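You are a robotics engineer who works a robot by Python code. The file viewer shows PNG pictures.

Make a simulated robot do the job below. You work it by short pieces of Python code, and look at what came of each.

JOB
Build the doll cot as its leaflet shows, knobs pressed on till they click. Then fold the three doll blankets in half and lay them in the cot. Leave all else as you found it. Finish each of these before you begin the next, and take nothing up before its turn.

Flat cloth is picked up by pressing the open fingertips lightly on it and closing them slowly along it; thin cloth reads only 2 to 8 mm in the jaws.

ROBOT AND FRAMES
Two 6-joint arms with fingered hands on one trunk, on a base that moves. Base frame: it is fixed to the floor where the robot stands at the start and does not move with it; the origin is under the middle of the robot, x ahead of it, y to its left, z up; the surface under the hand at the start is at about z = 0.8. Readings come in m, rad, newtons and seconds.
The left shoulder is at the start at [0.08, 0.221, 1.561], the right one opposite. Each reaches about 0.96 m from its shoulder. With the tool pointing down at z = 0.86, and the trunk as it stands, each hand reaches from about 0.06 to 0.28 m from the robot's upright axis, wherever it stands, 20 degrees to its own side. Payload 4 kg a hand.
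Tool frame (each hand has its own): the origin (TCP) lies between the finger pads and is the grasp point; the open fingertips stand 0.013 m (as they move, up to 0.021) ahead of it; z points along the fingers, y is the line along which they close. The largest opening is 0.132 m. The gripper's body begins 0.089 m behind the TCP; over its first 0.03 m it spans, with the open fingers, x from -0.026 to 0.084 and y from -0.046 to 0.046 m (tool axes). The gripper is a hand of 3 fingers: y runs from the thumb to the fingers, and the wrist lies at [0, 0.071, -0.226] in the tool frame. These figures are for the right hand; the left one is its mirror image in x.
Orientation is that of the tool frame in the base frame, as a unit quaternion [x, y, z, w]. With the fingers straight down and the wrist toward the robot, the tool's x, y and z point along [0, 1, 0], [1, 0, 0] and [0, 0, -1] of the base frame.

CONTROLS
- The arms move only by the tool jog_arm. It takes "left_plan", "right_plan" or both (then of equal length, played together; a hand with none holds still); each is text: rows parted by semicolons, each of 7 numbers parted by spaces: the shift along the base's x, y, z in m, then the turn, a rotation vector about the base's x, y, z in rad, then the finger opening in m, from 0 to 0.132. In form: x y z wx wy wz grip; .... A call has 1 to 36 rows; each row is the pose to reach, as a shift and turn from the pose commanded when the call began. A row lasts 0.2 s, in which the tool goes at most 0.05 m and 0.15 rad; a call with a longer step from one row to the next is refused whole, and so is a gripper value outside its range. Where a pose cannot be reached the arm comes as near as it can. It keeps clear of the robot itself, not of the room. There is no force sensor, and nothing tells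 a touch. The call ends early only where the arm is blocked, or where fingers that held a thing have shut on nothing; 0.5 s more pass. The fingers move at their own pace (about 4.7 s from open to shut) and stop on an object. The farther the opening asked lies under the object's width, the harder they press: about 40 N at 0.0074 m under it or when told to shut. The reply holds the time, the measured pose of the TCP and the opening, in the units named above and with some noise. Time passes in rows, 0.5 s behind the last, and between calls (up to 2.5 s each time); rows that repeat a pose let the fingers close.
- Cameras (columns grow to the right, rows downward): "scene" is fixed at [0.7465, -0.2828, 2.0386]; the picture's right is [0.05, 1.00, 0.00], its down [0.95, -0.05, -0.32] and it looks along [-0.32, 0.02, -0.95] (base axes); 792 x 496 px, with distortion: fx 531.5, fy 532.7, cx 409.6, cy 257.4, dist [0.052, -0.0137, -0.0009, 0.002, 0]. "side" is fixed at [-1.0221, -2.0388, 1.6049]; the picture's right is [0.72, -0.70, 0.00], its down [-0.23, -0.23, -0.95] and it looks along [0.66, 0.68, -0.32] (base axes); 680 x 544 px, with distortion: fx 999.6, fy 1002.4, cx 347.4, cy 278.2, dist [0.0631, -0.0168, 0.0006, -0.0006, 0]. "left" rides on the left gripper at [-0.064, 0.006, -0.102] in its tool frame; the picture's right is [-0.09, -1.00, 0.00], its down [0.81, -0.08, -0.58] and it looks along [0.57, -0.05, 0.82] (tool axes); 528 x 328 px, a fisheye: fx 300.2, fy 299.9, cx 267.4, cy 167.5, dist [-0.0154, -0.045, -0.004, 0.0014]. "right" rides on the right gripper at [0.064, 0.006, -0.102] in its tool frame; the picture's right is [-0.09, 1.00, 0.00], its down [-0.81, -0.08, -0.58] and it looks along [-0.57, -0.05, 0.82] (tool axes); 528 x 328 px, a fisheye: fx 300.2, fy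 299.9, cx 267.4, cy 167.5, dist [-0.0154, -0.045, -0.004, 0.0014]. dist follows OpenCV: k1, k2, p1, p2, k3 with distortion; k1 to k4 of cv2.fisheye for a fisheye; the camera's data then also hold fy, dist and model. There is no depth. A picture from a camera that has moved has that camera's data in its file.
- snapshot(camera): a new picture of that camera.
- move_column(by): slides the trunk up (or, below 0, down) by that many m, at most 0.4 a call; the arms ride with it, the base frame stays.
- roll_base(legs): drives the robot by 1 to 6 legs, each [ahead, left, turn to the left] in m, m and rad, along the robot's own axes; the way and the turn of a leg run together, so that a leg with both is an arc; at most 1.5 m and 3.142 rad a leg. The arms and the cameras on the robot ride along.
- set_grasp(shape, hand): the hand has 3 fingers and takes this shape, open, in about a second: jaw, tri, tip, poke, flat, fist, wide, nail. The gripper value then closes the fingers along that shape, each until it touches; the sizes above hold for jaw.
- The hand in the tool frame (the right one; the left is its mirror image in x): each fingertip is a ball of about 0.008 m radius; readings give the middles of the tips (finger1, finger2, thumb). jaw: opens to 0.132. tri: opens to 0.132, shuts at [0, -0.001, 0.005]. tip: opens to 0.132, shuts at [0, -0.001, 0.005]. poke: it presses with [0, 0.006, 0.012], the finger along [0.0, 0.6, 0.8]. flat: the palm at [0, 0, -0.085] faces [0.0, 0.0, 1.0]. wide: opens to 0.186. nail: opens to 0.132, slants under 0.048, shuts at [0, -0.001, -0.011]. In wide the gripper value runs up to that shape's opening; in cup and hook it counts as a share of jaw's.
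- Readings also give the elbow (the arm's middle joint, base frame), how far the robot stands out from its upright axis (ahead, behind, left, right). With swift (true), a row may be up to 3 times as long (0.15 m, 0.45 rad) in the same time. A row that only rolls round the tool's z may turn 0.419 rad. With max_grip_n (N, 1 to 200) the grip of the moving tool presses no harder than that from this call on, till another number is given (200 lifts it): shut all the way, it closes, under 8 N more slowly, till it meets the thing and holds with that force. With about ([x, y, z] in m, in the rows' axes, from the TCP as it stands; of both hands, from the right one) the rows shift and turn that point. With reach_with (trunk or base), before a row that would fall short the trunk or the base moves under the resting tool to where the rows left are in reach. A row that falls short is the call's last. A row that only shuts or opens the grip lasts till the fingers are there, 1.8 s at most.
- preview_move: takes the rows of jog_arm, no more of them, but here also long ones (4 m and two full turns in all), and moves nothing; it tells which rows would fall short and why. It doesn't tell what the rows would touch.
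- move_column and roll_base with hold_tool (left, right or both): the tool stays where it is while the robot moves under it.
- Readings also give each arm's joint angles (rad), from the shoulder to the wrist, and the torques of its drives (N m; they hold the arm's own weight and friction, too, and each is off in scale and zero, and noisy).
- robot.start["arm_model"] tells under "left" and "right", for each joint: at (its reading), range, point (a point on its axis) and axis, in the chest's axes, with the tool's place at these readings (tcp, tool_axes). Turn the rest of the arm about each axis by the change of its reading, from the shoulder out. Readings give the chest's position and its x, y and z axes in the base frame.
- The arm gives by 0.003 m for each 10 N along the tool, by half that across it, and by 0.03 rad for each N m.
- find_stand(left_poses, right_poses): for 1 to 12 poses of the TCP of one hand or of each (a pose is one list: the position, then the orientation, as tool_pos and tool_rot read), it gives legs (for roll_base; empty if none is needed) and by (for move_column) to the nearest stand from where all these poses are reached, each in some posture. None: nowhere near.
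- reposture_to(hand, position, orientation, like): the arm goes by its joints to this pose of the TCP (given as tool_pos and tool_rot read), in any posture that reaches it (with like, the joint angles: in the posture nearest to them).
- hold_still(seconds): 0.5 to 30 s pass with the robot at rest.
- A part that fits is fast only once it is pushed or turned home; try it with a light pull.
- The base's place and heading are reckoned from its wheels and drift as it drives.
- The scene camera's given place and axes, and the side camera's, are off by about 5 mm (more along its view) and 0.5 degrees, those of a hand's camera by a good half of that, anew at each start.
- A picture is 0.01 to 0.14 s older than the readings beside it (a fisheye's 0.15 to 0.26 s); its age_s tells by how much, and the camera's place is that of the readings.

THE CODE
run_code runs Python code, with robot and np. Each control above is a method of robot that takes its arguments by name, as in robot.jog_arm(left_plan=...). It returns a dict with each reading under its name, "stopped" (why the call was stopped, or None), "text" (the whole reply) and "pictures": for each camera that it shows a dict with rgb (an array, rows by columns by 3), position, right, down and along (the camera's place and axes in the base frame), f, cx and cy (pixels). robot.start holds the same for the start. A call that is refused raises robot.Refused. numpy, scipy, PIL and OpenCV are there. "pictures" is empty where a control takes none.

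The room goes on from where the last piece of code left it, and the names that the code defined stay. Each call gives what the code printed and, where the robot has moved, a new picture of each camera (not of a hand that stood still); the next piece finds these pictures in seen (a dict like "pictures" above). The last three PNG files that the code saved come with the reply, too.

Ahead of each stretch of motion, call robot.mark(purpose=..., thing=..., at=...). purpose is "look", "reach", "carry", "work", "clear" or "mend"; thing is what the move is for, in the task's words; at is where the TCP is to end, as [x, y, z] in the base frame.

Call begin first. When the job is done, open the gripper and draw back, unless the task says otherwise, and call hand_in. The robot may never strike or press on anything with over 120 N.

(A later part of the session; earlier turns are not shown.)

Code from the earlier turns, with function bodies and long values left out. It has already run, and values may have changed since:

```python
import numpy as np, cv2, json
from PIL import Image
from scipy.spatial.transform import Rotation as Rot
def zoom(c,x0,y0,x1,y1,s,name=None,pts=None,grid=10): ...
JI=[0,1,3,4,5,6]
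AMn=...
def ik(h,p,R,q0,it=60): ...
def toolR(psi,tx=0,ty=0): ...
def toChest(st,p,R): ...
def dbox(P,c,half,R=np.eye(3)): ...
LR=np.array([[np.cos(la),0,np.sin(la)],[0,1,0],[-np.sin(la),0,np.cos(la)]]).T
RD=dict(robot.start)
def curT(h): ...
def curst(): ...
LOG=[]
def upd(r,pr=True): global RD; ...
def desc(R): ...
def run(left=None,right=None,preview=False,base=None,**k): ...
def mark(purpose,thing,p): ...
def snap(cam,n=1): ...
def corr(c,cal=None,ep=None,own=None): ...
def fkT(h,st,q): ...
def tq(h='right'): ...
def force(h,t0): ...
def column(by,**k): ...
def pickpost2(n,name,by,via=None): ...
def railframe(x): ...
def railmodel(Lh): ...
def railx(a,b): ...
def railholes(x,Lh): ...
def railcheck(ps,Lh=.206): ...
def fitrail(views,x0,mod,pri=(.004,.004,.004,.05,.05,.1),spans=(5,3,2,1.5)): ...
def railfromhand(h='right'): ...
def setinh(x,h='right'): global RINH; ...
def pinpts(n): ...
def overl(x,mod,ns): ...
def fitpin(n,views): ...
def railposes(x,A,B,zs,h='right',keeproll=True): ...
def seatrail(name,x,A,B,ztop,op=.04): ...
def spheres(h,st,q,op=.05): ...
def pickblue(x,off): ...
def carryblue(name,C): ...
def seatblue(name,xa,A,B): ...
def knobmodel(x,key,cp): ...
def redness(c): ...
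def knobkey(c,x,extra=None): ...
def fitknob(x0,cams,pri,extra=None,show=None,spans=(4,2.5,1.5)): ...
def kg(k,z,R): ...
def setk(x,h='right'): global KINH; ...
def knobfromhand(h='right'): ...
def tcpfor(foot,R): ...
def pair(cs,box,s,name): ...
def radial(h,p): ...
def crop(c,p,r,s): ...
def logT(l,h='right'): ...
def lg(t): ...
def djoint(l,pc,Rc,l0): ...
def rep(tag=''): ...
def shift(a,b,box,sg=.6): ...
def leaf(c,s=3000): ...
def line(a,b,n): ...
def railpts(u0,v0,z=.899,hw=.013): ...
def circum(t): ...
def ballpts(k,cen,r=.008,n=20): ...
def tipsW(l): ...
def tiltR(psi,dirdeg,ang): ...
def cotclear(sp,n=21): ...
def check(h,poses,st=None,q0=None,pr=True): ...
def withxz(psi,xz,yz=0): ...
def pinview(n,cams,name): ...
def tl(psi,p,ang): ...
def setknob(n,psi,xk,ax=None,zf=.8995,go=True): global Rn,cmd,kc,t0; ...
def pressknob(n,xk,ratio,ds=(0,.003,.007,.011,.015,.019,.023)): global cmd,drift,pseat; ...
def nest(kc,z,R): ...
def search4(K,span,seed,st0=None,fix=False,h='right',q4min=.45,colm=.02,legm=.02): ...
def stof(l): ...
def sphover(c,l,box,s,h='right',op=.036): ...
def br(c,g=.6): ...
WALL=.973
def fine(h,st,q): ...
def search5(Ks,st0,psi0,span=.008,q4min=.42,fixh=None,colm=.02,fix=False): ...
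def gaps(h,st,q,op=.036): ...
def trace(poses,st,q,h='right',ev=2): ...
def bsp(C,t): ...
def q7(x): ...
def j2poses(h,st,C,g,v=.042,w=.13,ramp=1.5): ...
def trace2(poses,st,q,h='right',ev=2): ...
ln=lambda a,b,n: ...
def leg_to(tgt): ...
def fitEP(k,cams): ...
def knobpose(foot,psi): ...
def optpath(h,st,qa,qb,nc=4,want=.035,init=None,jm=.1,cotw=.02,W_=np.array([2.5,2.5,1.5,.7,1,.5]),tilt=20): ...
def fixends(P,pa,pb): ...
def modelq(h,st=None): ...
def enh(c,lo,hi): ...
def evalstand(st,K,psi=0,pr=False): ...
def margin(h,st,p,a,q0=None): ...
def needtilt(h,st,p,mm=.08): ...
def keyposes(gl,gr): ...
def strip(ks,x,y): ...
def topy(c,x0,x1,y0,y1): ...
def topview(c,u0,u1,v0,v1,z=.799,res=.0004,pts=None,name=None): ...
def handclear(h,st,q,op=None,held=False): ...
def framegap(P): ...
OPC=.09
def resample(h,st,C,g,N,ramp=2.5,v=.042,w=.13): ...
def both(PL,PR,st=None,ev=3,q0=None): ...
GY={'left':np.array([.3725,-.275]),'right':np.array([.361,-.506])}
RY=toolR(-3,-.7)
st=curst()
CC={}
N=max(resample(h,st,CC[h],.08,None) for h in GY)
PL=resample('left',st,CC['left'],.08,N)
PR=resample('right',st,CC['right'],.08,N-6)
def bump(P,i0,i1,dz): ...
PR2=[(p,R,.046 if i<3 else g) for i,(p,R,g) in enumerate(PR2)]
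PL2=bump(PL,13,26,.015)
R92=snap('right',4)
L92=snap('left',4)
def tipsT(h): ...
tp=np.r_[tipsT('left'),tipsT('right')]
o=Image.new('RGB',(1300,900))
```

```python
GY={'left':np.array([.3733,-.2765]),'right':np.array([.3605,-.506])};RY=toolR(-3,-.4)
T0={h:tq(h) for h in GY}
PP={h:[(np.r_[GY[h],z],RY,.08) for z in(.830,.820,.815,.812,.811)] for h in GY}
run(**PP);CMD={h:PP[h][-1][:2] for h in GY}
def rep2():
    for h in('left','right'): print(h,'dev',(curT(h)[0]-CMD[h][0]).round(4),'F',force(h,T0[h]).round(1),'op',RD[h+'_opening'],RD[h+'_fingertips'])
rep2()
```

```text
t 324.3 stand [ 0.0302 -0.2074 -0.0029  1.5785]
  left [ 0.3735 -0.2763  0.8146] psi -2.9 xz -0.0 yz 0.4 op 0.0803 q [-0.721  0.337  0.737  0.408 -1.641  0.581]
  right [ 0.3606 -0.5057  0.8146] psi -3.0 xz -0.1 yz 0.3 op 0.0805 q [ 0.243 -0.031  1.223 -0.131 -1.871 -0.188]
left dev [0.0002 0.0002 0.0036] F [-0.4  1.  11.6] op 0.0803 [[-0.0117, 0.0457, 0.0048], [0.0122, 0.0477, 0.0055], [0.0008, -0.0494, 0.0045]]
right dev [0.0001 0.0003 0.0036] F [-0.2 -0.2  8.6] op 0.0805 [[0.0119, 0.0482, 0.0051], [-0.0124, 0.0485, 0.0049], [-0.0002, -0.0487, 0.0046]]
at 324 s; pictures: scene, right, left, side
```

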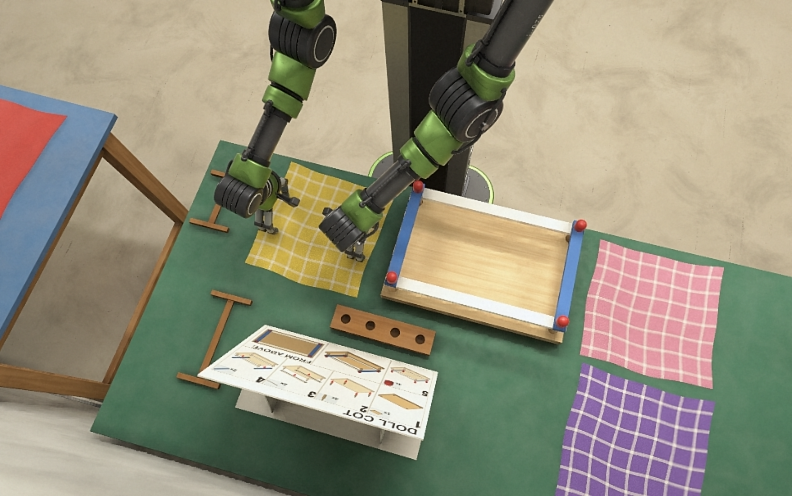

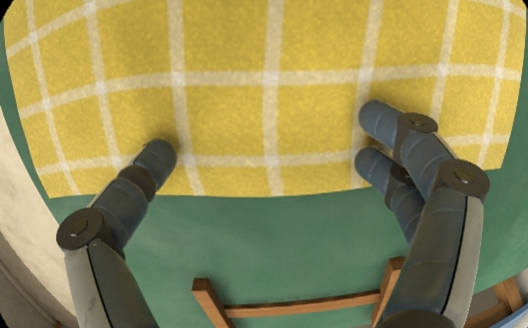

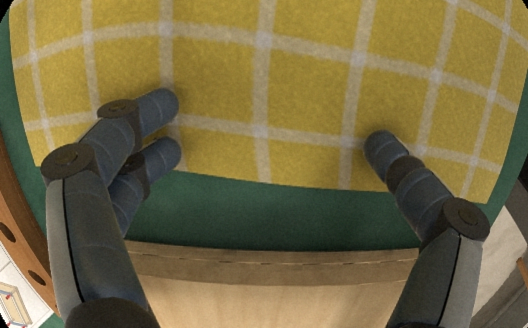

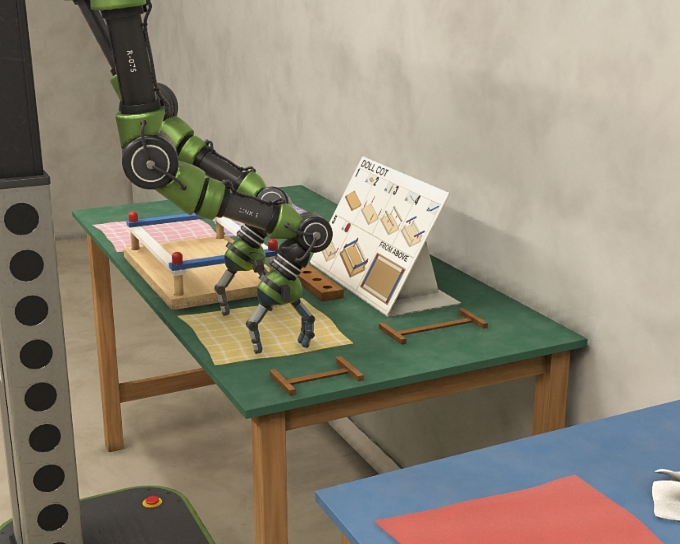

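```python
mark('work','yellow doll blanket',np.r_[GY['right'],.8135])
PP={h:[(np.r_[GY[h],.8133],RY,g) for g in(.08,0.,0.)] for h in GY}
run(**PP,base=CMD,max_grip_n=30);CMD={h:PP[h][-1][:2] for h in GY};rep2()
D93=snap('side',4);S93=snap('scene',4);zoom(corr(D93),170,250,370,380,7,'a.png');zoom(corr(S93),235,150,405,305,7,'b.png')
```

```text
STOPPED stopped in row 2 (left hand): the held thing left the tool; the commanded pose is now the measured one time_s: 327.8
left_tool_pos: [0.2742, -0.379, 0.8154]
left_tool_rot: [0.825, 0.566, 0.003, 0.005]
left_opening: 0.0151
left_shape: jaw
left_fingertips: [[-0.0117, 0.0099, 0.0058], [0.0117, 0.014, 0.0061], [-0.0001, -0.0203, 0.0042]]
left_joint angles: [-0.721, 0.33, 0.0, 0.756, 0.407, -1.646, 0.586]
left_joint torques: [-1.93, 12.57, -0.91, 4.45, 0.98, -0.62, -0.11]
left_elbow: [0.192, -0.156, 1.2
t 327.8 stand [ 0.0321 -0.2081 -0.0029  1.5781]
  left [ 0.3751 -0.277   0.8154] psi -2.9 xz -0.0 yz 0.7 op 0.0151 q [-0.721  0.33   0.756  0.407 -1.646  0.586]
  right [ 0.3624 -0.5058  0.8156] psi -3.0 xz -0.1 yz 0.6 op 0.0367 q [ 0.243 -0.035  1.236 -0.129 -1.874 -0.188]
left dev [ 0.0018 -0.0005  0.0021] F [3.5 1.4 5.7] op 0.0151 [[-0.0117, 0.0099, 0.0058], [0.0117, 0.014, 0.0061], [-0.0001, -0.0203, 0.0042]]
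right dev [0.0019 0.0002 0.0023] F [2.  0.3 4.1] op 0.0367 [[0.0118, 0.0141, 0.0057], [-0.0124, 0.0163, 0.0064], [0.0001, -0.0398, 0.0041]]
at 328 s; pictures: scene, right, left, side, a.png, b.png
```

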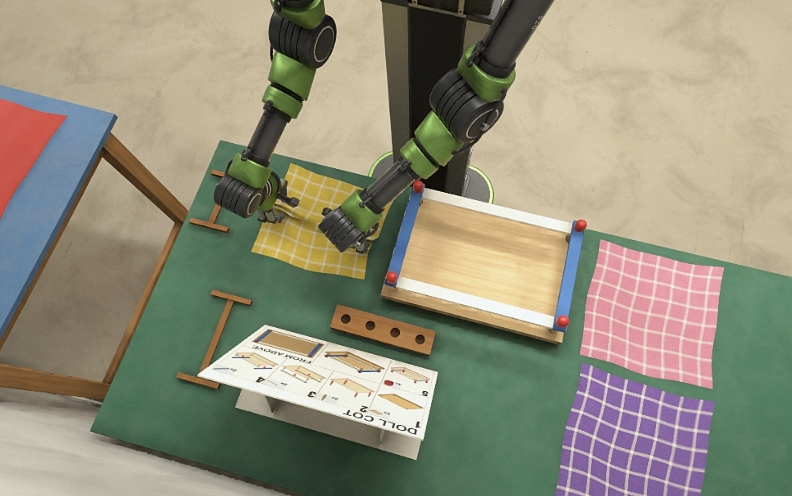

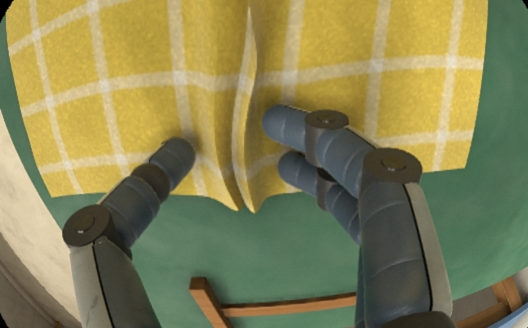

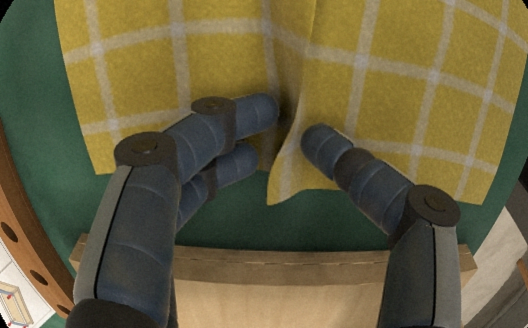

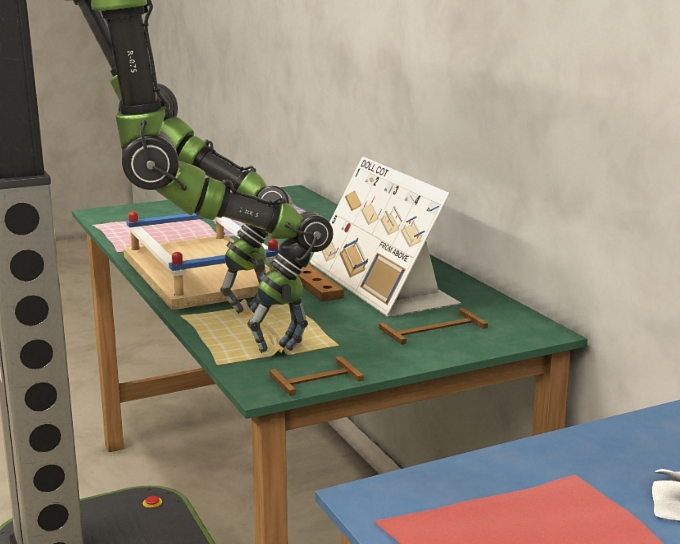

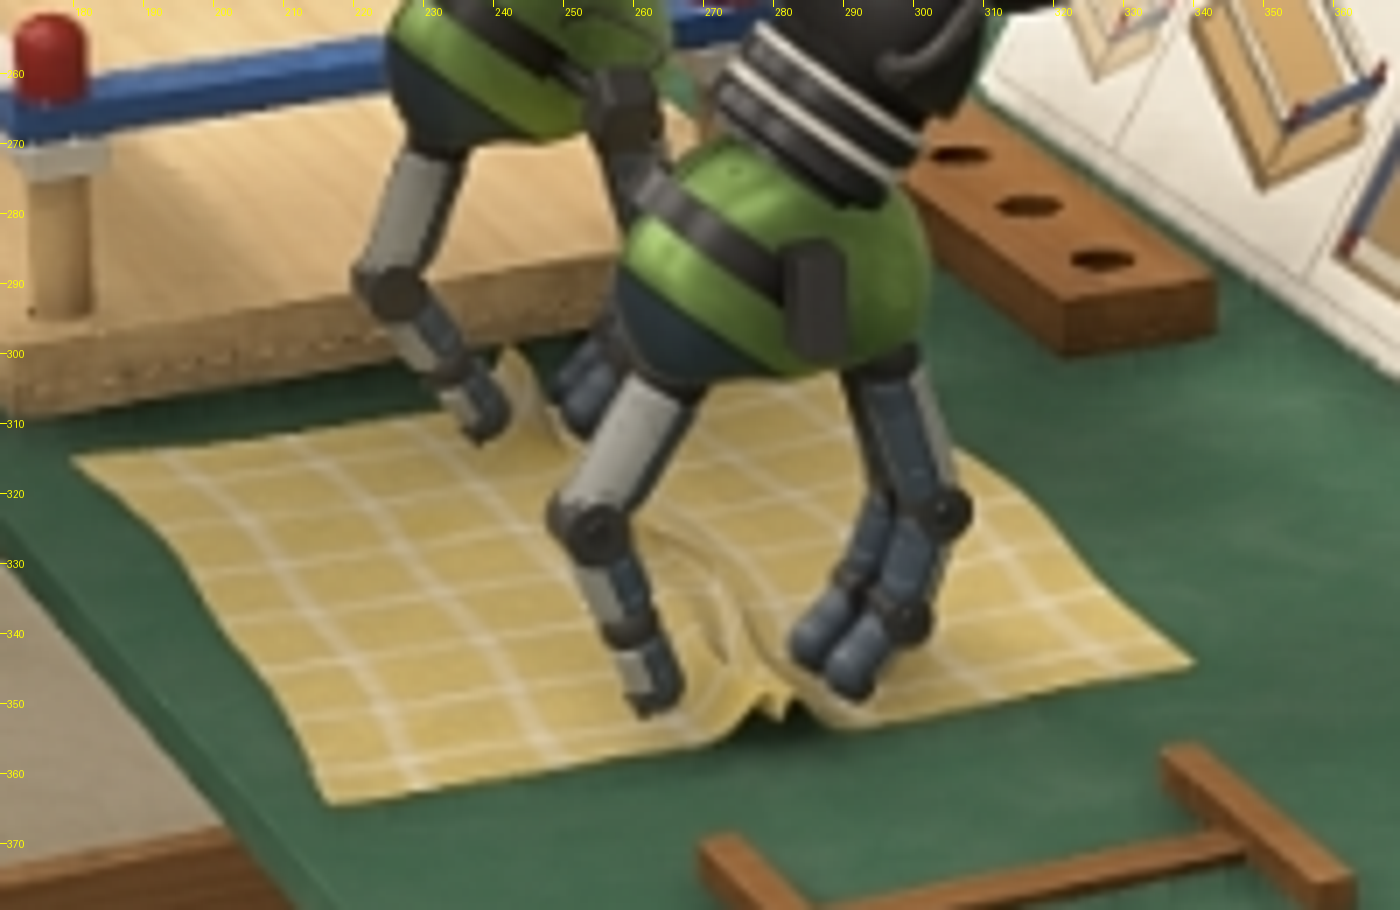

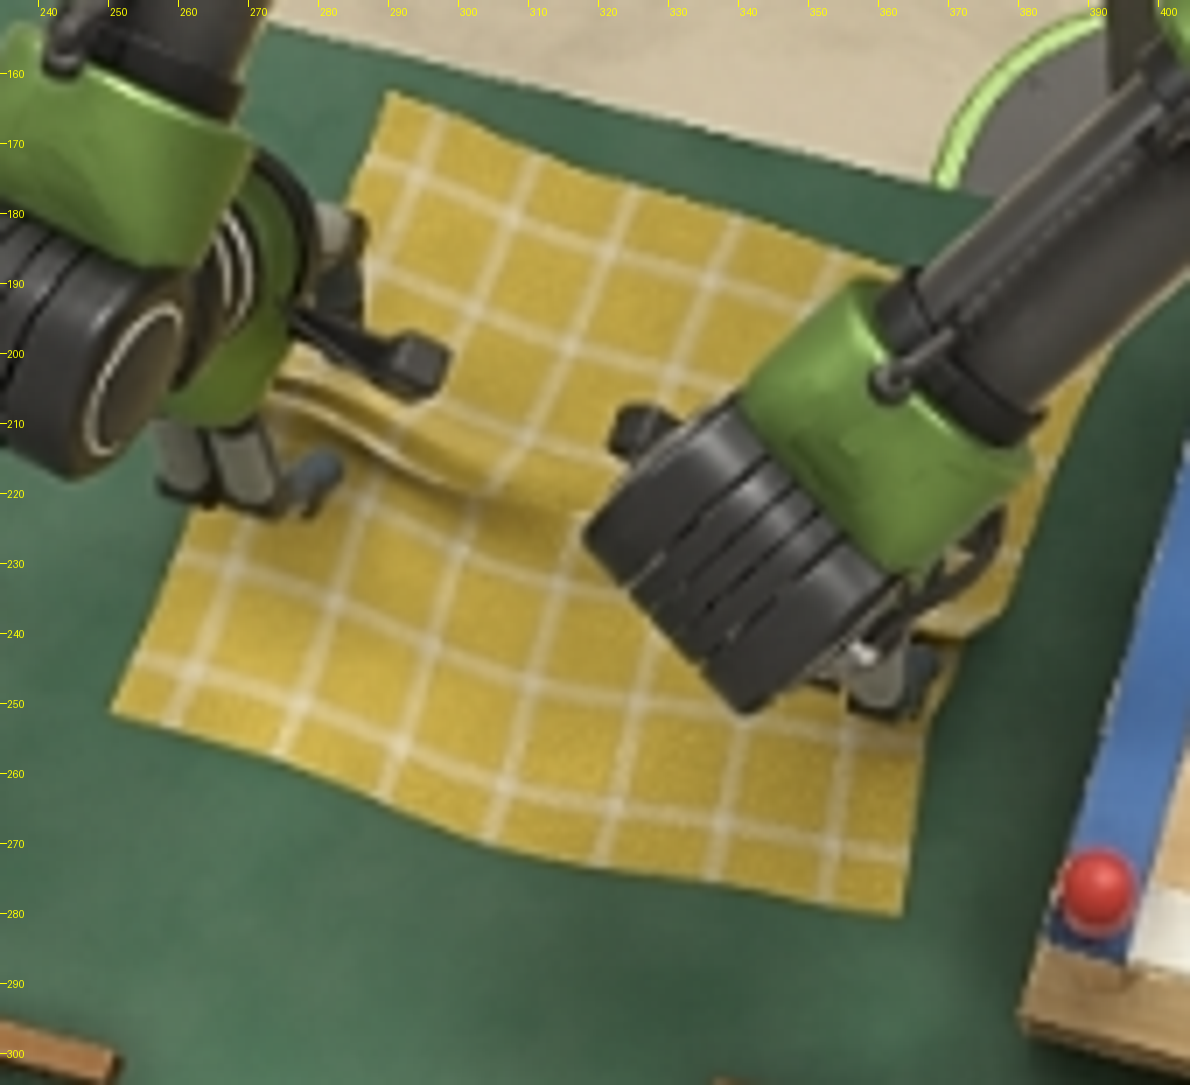

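```python
R93=snap('right',4);L93=snap('left',4)
tp=np.r_[tipsT('left'),tipsT('right')];print(tp.round(4))
o=Image.new('RGB',(1300,900))
o.paste(topview(L93,.19,.55,-.44,-.18,pts=tp),(0,0));o.paste(topview(R93,.19,.55,-.60,-.34,pts=tp),(650,0));o.save('a.png')
topview(S93,.18,.56,-.58,-.20,name='b.png',pts=tp)
print(LOG[-1]['text'])
```

```text
[[ 0.3844 -0.2892  0.8097]
 [ 0.3897 -0.266   0.8095]
 [ 0.3549 -0.276   0.811 ]
 [ 0.3771 -0.4948  0.81  ]
 [ 0.378  -0.5191  0.8094]
 [ 0.3227 -0.5036  0.8111]]
time_s: 327.8
left_tool_pos: [0.2742, -0.379, 0.8154]
left_tool_rot: [0.825, 0.566, 0.003, 0.005]
left_opening: 0.0151
left_shape: jaw
left_fingertips: [[-0.0117, 0.0099, 0.0058], [0.0117, 0.014, 0.0061], [-0.0001, -0.0203, 0.0042]]
left_joint angles: [-0.721, 0.33, 0.0, 0.756, 0.407, -1.646, 0.586]
left_joint torques: [-1.93, 12.57, -0.91, 4.45, 0.98, -0.62, -0.11]
left_elbow: [0.192, -0.156, 1.236]
right_tool_pos: [0.1908, -0.5925, 0.8156]
right_tool_rot: [0.825, 0.565, 0.002, 0.005]
right_opening: 0.0367
right_shape: jaw
right_fingertips: [[0.0118, 0.0141, 0.0057], [-0.0124, 0.0163, 0.0064], [0.0001, -0.0398, 0.0041]]
right_joint angles: [0.243, -0.035, 0.0, 1.236, -0.129, -1.874, -0.188]
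right_joint torques: [-1.77, 5.16, -0.34, 3.05, -0.31, -0.89, 0.02]
right_elbow: [-0.005, -0.453, 1.202]
left joints allow a turn about the tool's z of: [3.84, -2.269]
right joints allow a turn about the tool's z of: [3.142, -2.618]
trunk travel left (down, up): [-0.831, 0.009]
robot x, y, heading: [-0.0336, -0.205, -0.32]
stands out: [0.48, 0.29, 0.32, 0.35]
chest position: [-0.0302, -0.2067, 1.5781]
chest axes: [[0.9493, -0.3144, -0.0018], [0.3144, 0.9493, 0.0007], [0.0015, -0.0012, 1.0]]
stopped in row 2 (left hand): the held thing left the tool; the commanded pose is now the measured one
at 329 s; pictures: a.png, b.png
```

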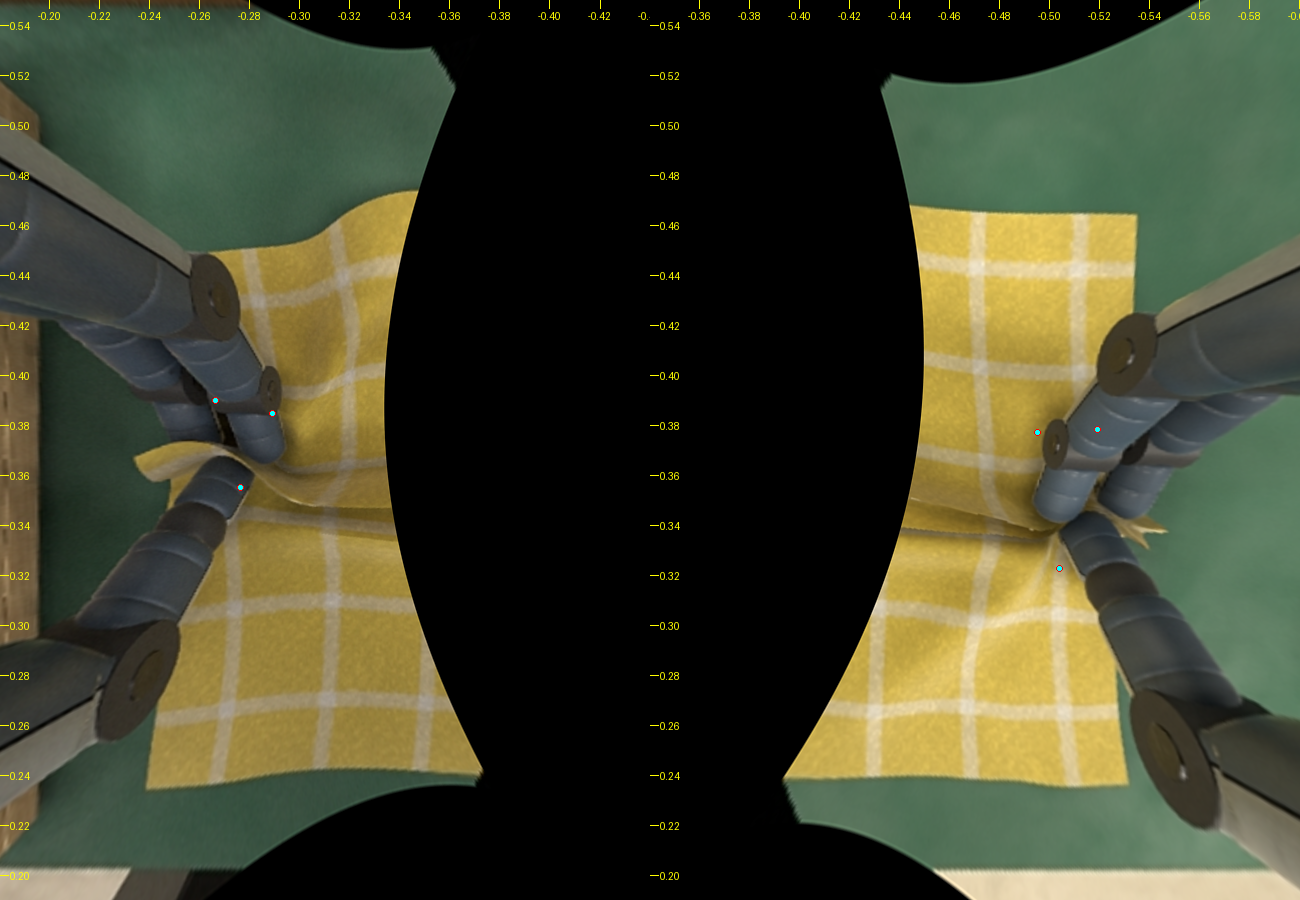

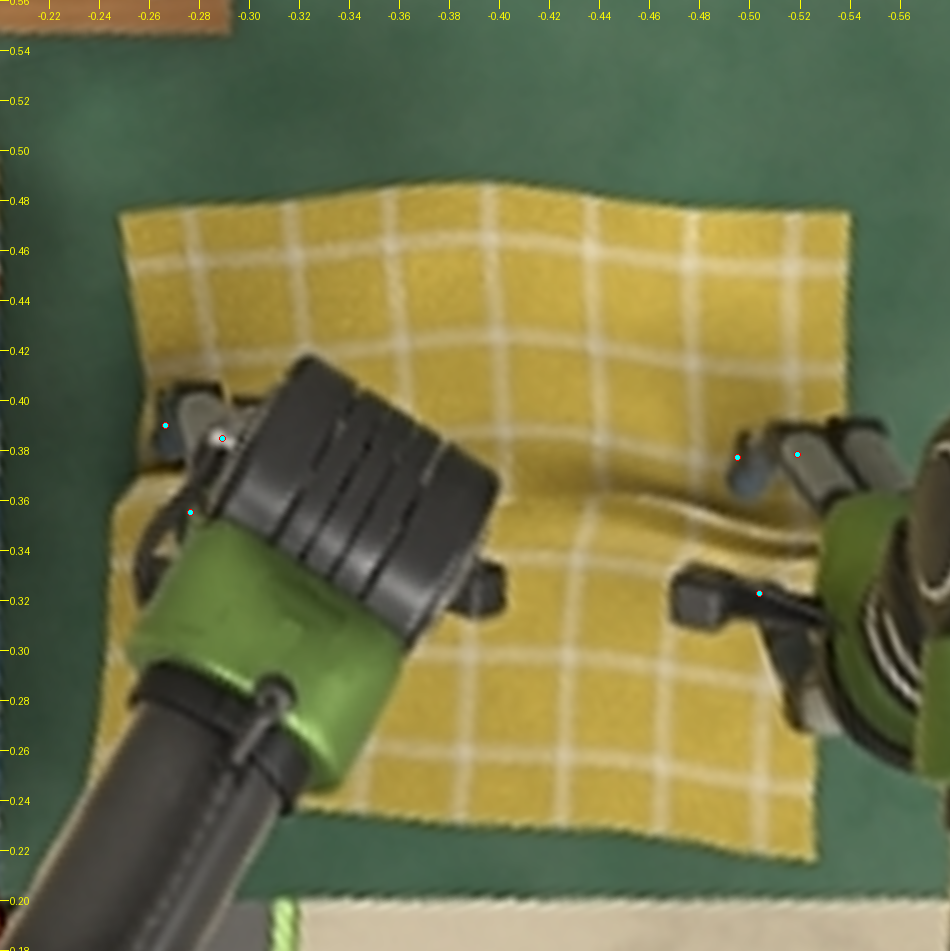

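```python
r=robot.snapshot(camera='scene');print([k for k in r]);print(r['text'][:900])
S94=snap('scene',6);D94=snap('side',6);R94=snap('right',4);L94=snap('left',4)
if 'left_fingertips' in r: upd({k:v for k,v in r.items() if k!='pictures'});rep2()
tp=np.r_[tipsT('left'),tipsT('right')];print(tp.round(4))
topview(S94,.18,.56,-.58,-.20,name='a.png',pts=tp);zoom(corr(D94),170,270,350,380,8,'b.png')
o=Image.new('RGB',(1584,984));o.paste(zoom(L94,0,0,528,246,2,grid=0),(0,0));o.paste(zoom(R94,0,0,528,246,2,grid=0),(0,492));o.crop((0,0,1056,984)).save('c.png')
```

```text
['stopped', 'text', 'taken', 'pictures']
taken
[[ 0.3844 -0.2892  0.8097]
 [ 0.3897 -0.266   0.8095]
 [ 0.3549 -0.276   0.811 ]
 [ 0.3771 -0.4948  0.81  ]
 [ 0.378  -0.5191  0.8094]
 [ 0.3227 -0.5036  0.8111]]
at 329 s; pictures: a.png, b.png, c.png
```

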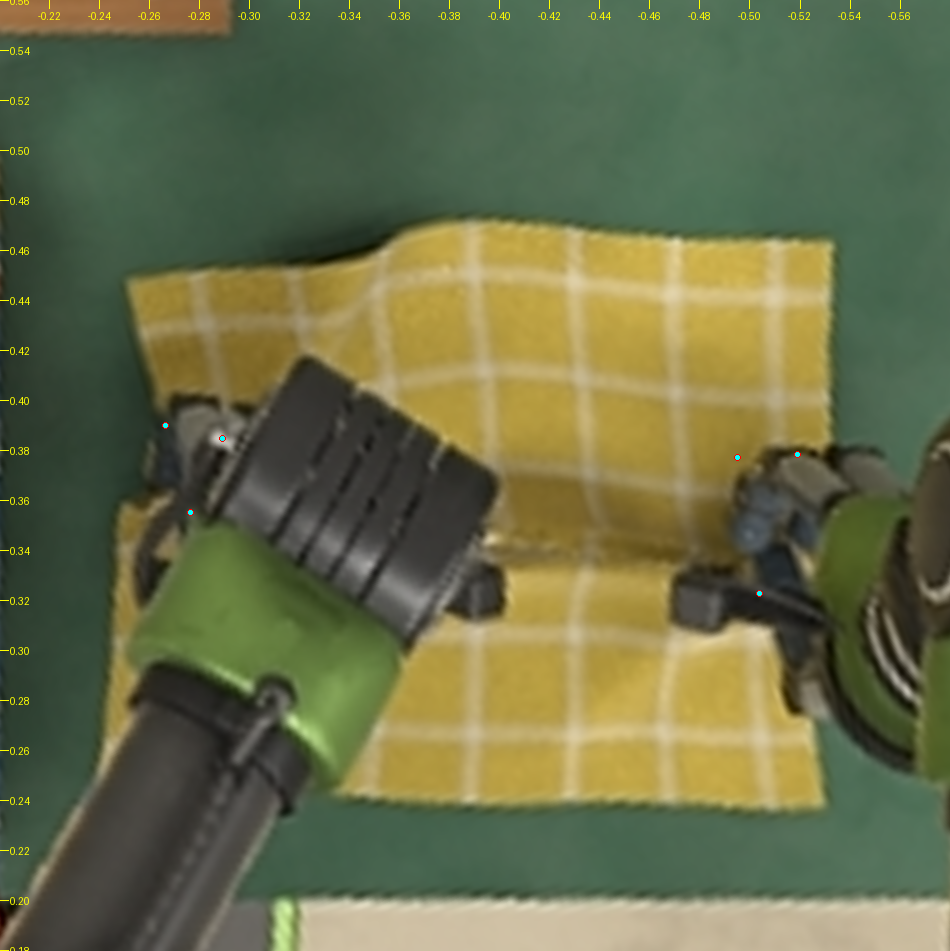

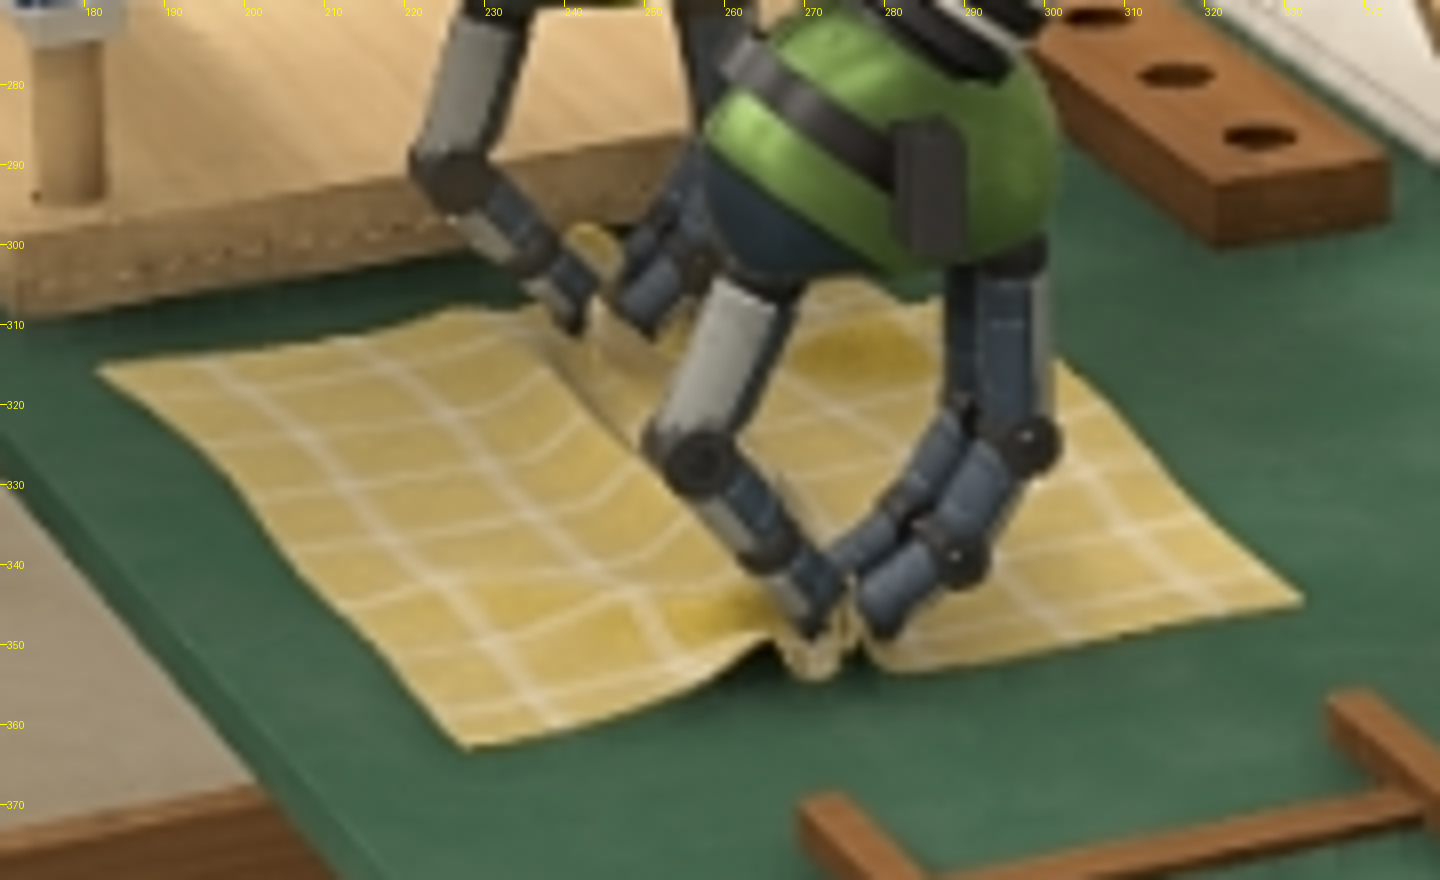

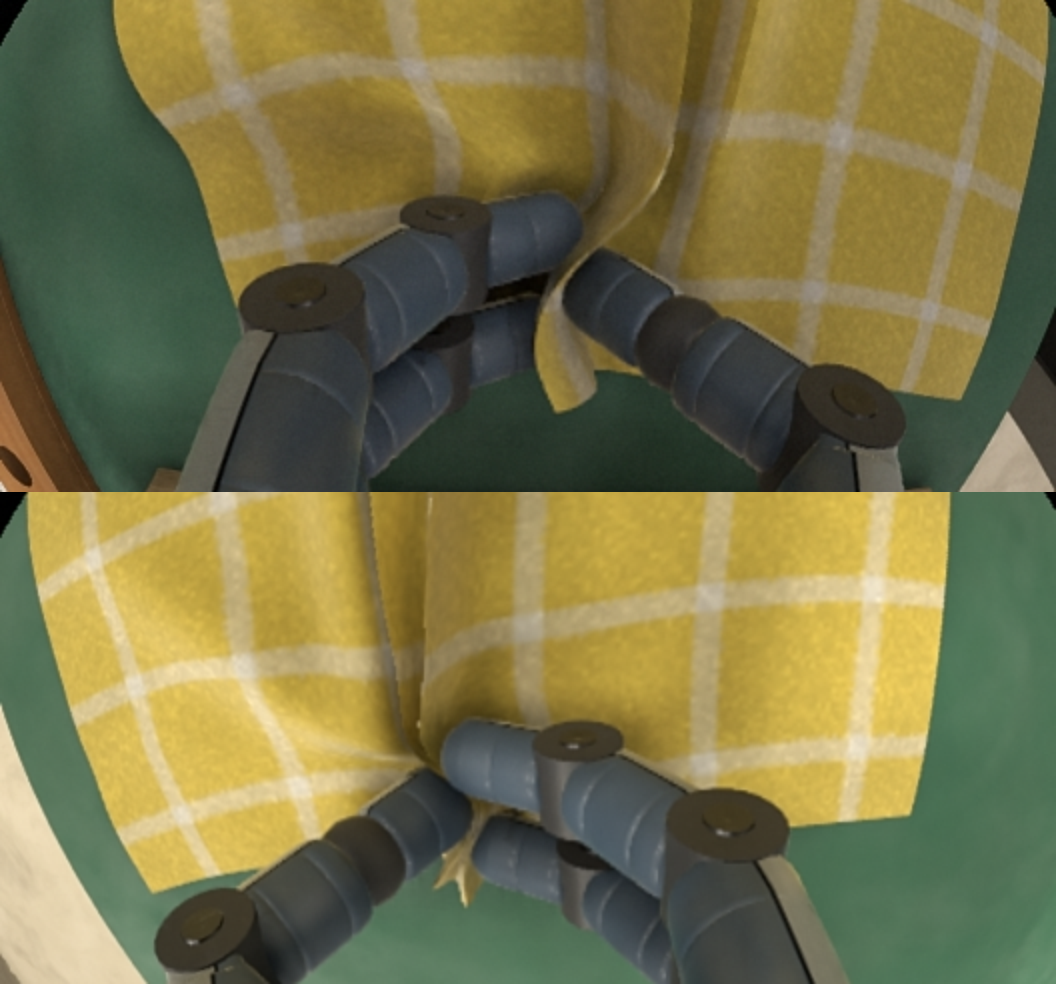

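```python
pL,RL=curT('left');RY2=toolR(-3,-2.3)
mark('mend','yellow doll blanket',[.324,pL[1],.8145])
gs=np.linspace(.012,.045,7);P=[]
for i,g in enumerate(gs):
    f=(i+1)/7;P.append((np.array([pL[0]-.0295*f**1.3,pL[1]+.0012*f,.8180]),toolR(-3,-.7-1.6*f),g))
pe=P[-1][0];P+=[(np.r_[pe[:2],.8175],RY2,.045),(np.r_[pe[:2],.8148],RY2,.045)]
run(left=P);CMD['left']=P[-1][:2];rep2()
L95=snap('left',4);D95=snap('side',4);tp=np.r_[tipsT('left'),tipsT('right')];print(tp.round(4))
topview(L95,.19,.55,-.44,-.18,pts=tp,name='a.png');zoom(corr(D95),170,270,350,380,8,'b.png')
```

```text
t 331.6 stand [ 0.0314 -0.2081 -0.0029  1.5782]
  left [ 0.3441 -0.2755  0.816 ] psi -2.9 xz -0.2 yz 1.9 op 0.0436 q [-0.775  0.22   0.925  0.424 -1.662  0.651]
  right [ 0.3614 -0.5059  0.8152] psi -3.0 xz -0.1 yz 0.5 op 0.0104 q [ 0.244 -0.033  1.23  -0.129 -1.874 -0.188]
left dev [-0.0015  0.0003  0.0012] F [0.3 1.  7.1] op 0.0436 [[-0.0124, 0.0297, 0.0052], [0.0121, 0.0301, 0.0054], [-0.0003, -0.0307, 0.0039]]
right dev [0.0009 0.0001 0.0019] F [0.  0.5 0.1] op 0.0104 [[0.0124, -0.0089, -0.0003], [-0.0127, -0.007, 0.0006], [0.0003, -0.0212, 0.0019]]
[[ 0.3732 -0.2894  0.8119]
 [ 0.3749 -0.265   0.8116]
 [ 0.3135 -0.2742  0.8111]
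 [ 0.3532 -0.4931  0.8154]
 [ 0.3538 -0.5182  0.8146]
 [ 0.3403 -0.5045  0.8131]]
at 332 s; pictures: scene, right, left, side, a.png, b.png
```

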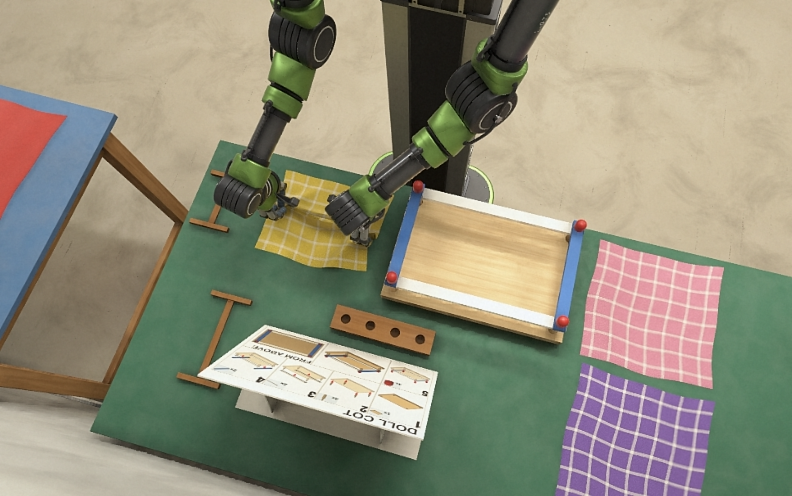

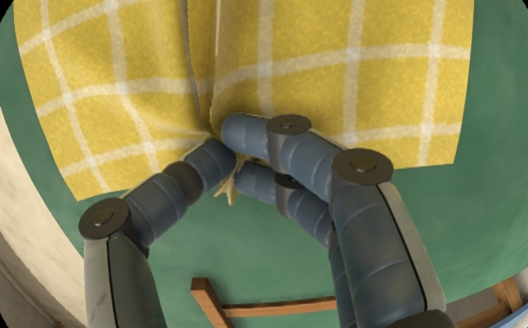

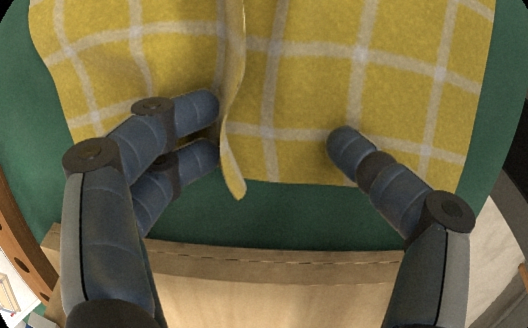

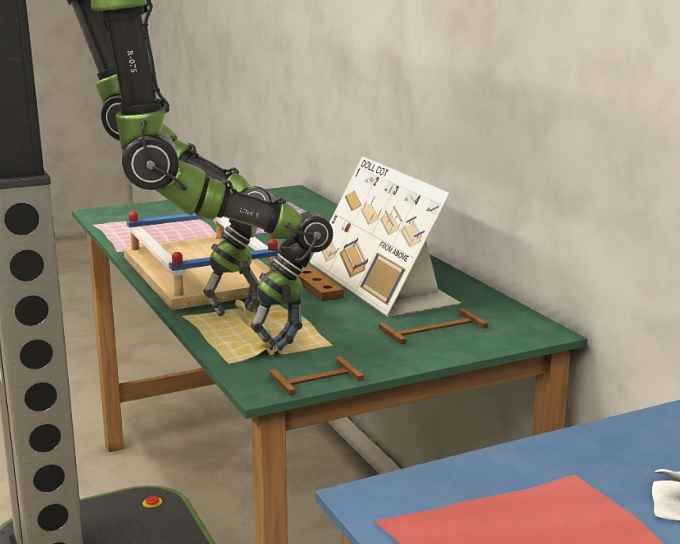

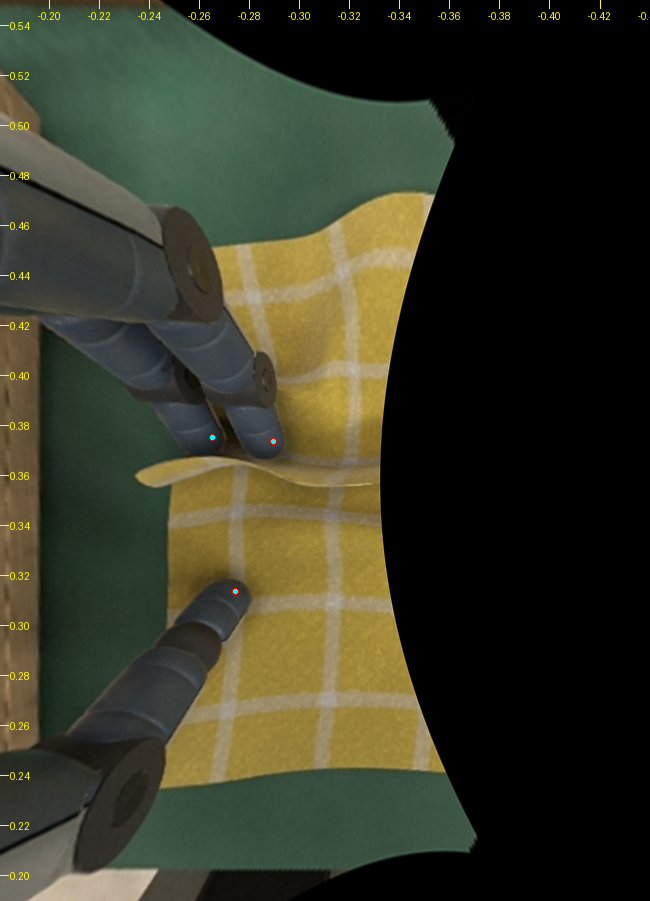

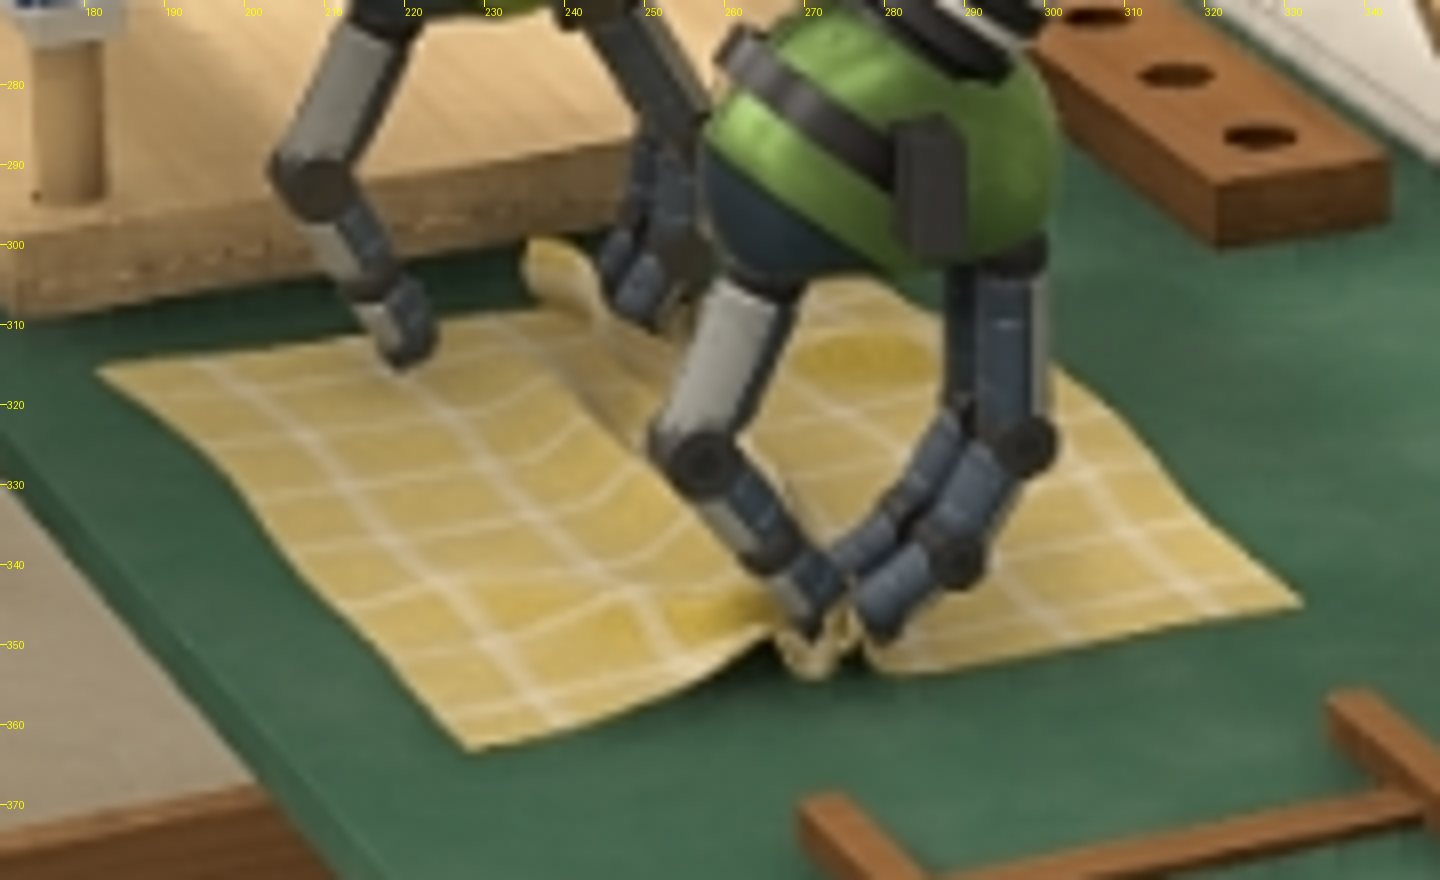

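```python
pc=CMD['left'][0];P=[(np.array([pc[0]-(.045-g)/2,pc[1]+(.045-g)*.026,.8152]),RY2,g) for g in(.040,.035,.030,.025,.020,.015)]
pe=P[-1][0];P+=[(pe+[-.002,0,.0005],RY2,0.),(pe+[-.004,0,.001],RY2,0.),(pe+[-.005,0,.0015],RY2,0.),(pe+[-.005,0,.0015],RY2,0.)]
run(left=P,base={'left':CMD['left']},max_grip_n=20);CMD['left']=P[-1][:2];rep2()
L96=snap('left',4);D96=snap('side',4);S96=snap('scene',4);tp=np.r_[tipsT('left'),tipsT('right')];print(tp.round(4))
topview(L96,.19,.55,-.44,-.18,pts=tp,name='a.png');zoom(corr(D96),170,270,350,380,8,'b.png');topview(S96,.18,.56,-.58,-.20,name='c.png',pts=tp)
```

```text
t 337.3 stand [ 0.0316 -0.2083 -0.003   1.5781]
  left [ 0.3245 -0.2749  0.8158] psi -2.9 xz -0.3 yz 2.2 op 0.0068 q [-0.81   0.169  0.995  0.44  -1.662  0.688]
  right [ 0.3615 -0.506   0.8152] psi -3.0 xz -0.1 yz 0.5 op 0.0104 q [ 0.244 -0.033  1.232 -0.129 -1.874 -0.188]
left dev [-0.0011  0.0001 -0.0009] F [ 1.1 -0.6  3.4] op 0.0068 [[-0.0128, 0.0088, 0.0035], [0.013, 0.0071, 0.0033], [-0.001, -0.0082, 0.0025]]
right dev [ 0.001  -0.      0.0019] F [0.1 1.1 0.4] op 0.0104 [[0.0124, -0.0089, -0.0003], [-0.0127, -0.007, 0.0006], [0.0003, -0.0212, 0.0019]]
[[ 0.3328 -0.2882  0.8127]
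 [ 0.3324 -0.2623  0.8127]
 [ 0.3164 -0.2755  0.813 ]
 [ 0.3532 -0.4932  0.8154]
 [ 0.3538 -0.5183  0.8146]
 [ 0.3403 -0.5046  0.8131]]
at 338 s; pictures: scene, left, side, a.png, b.png, c.png
```

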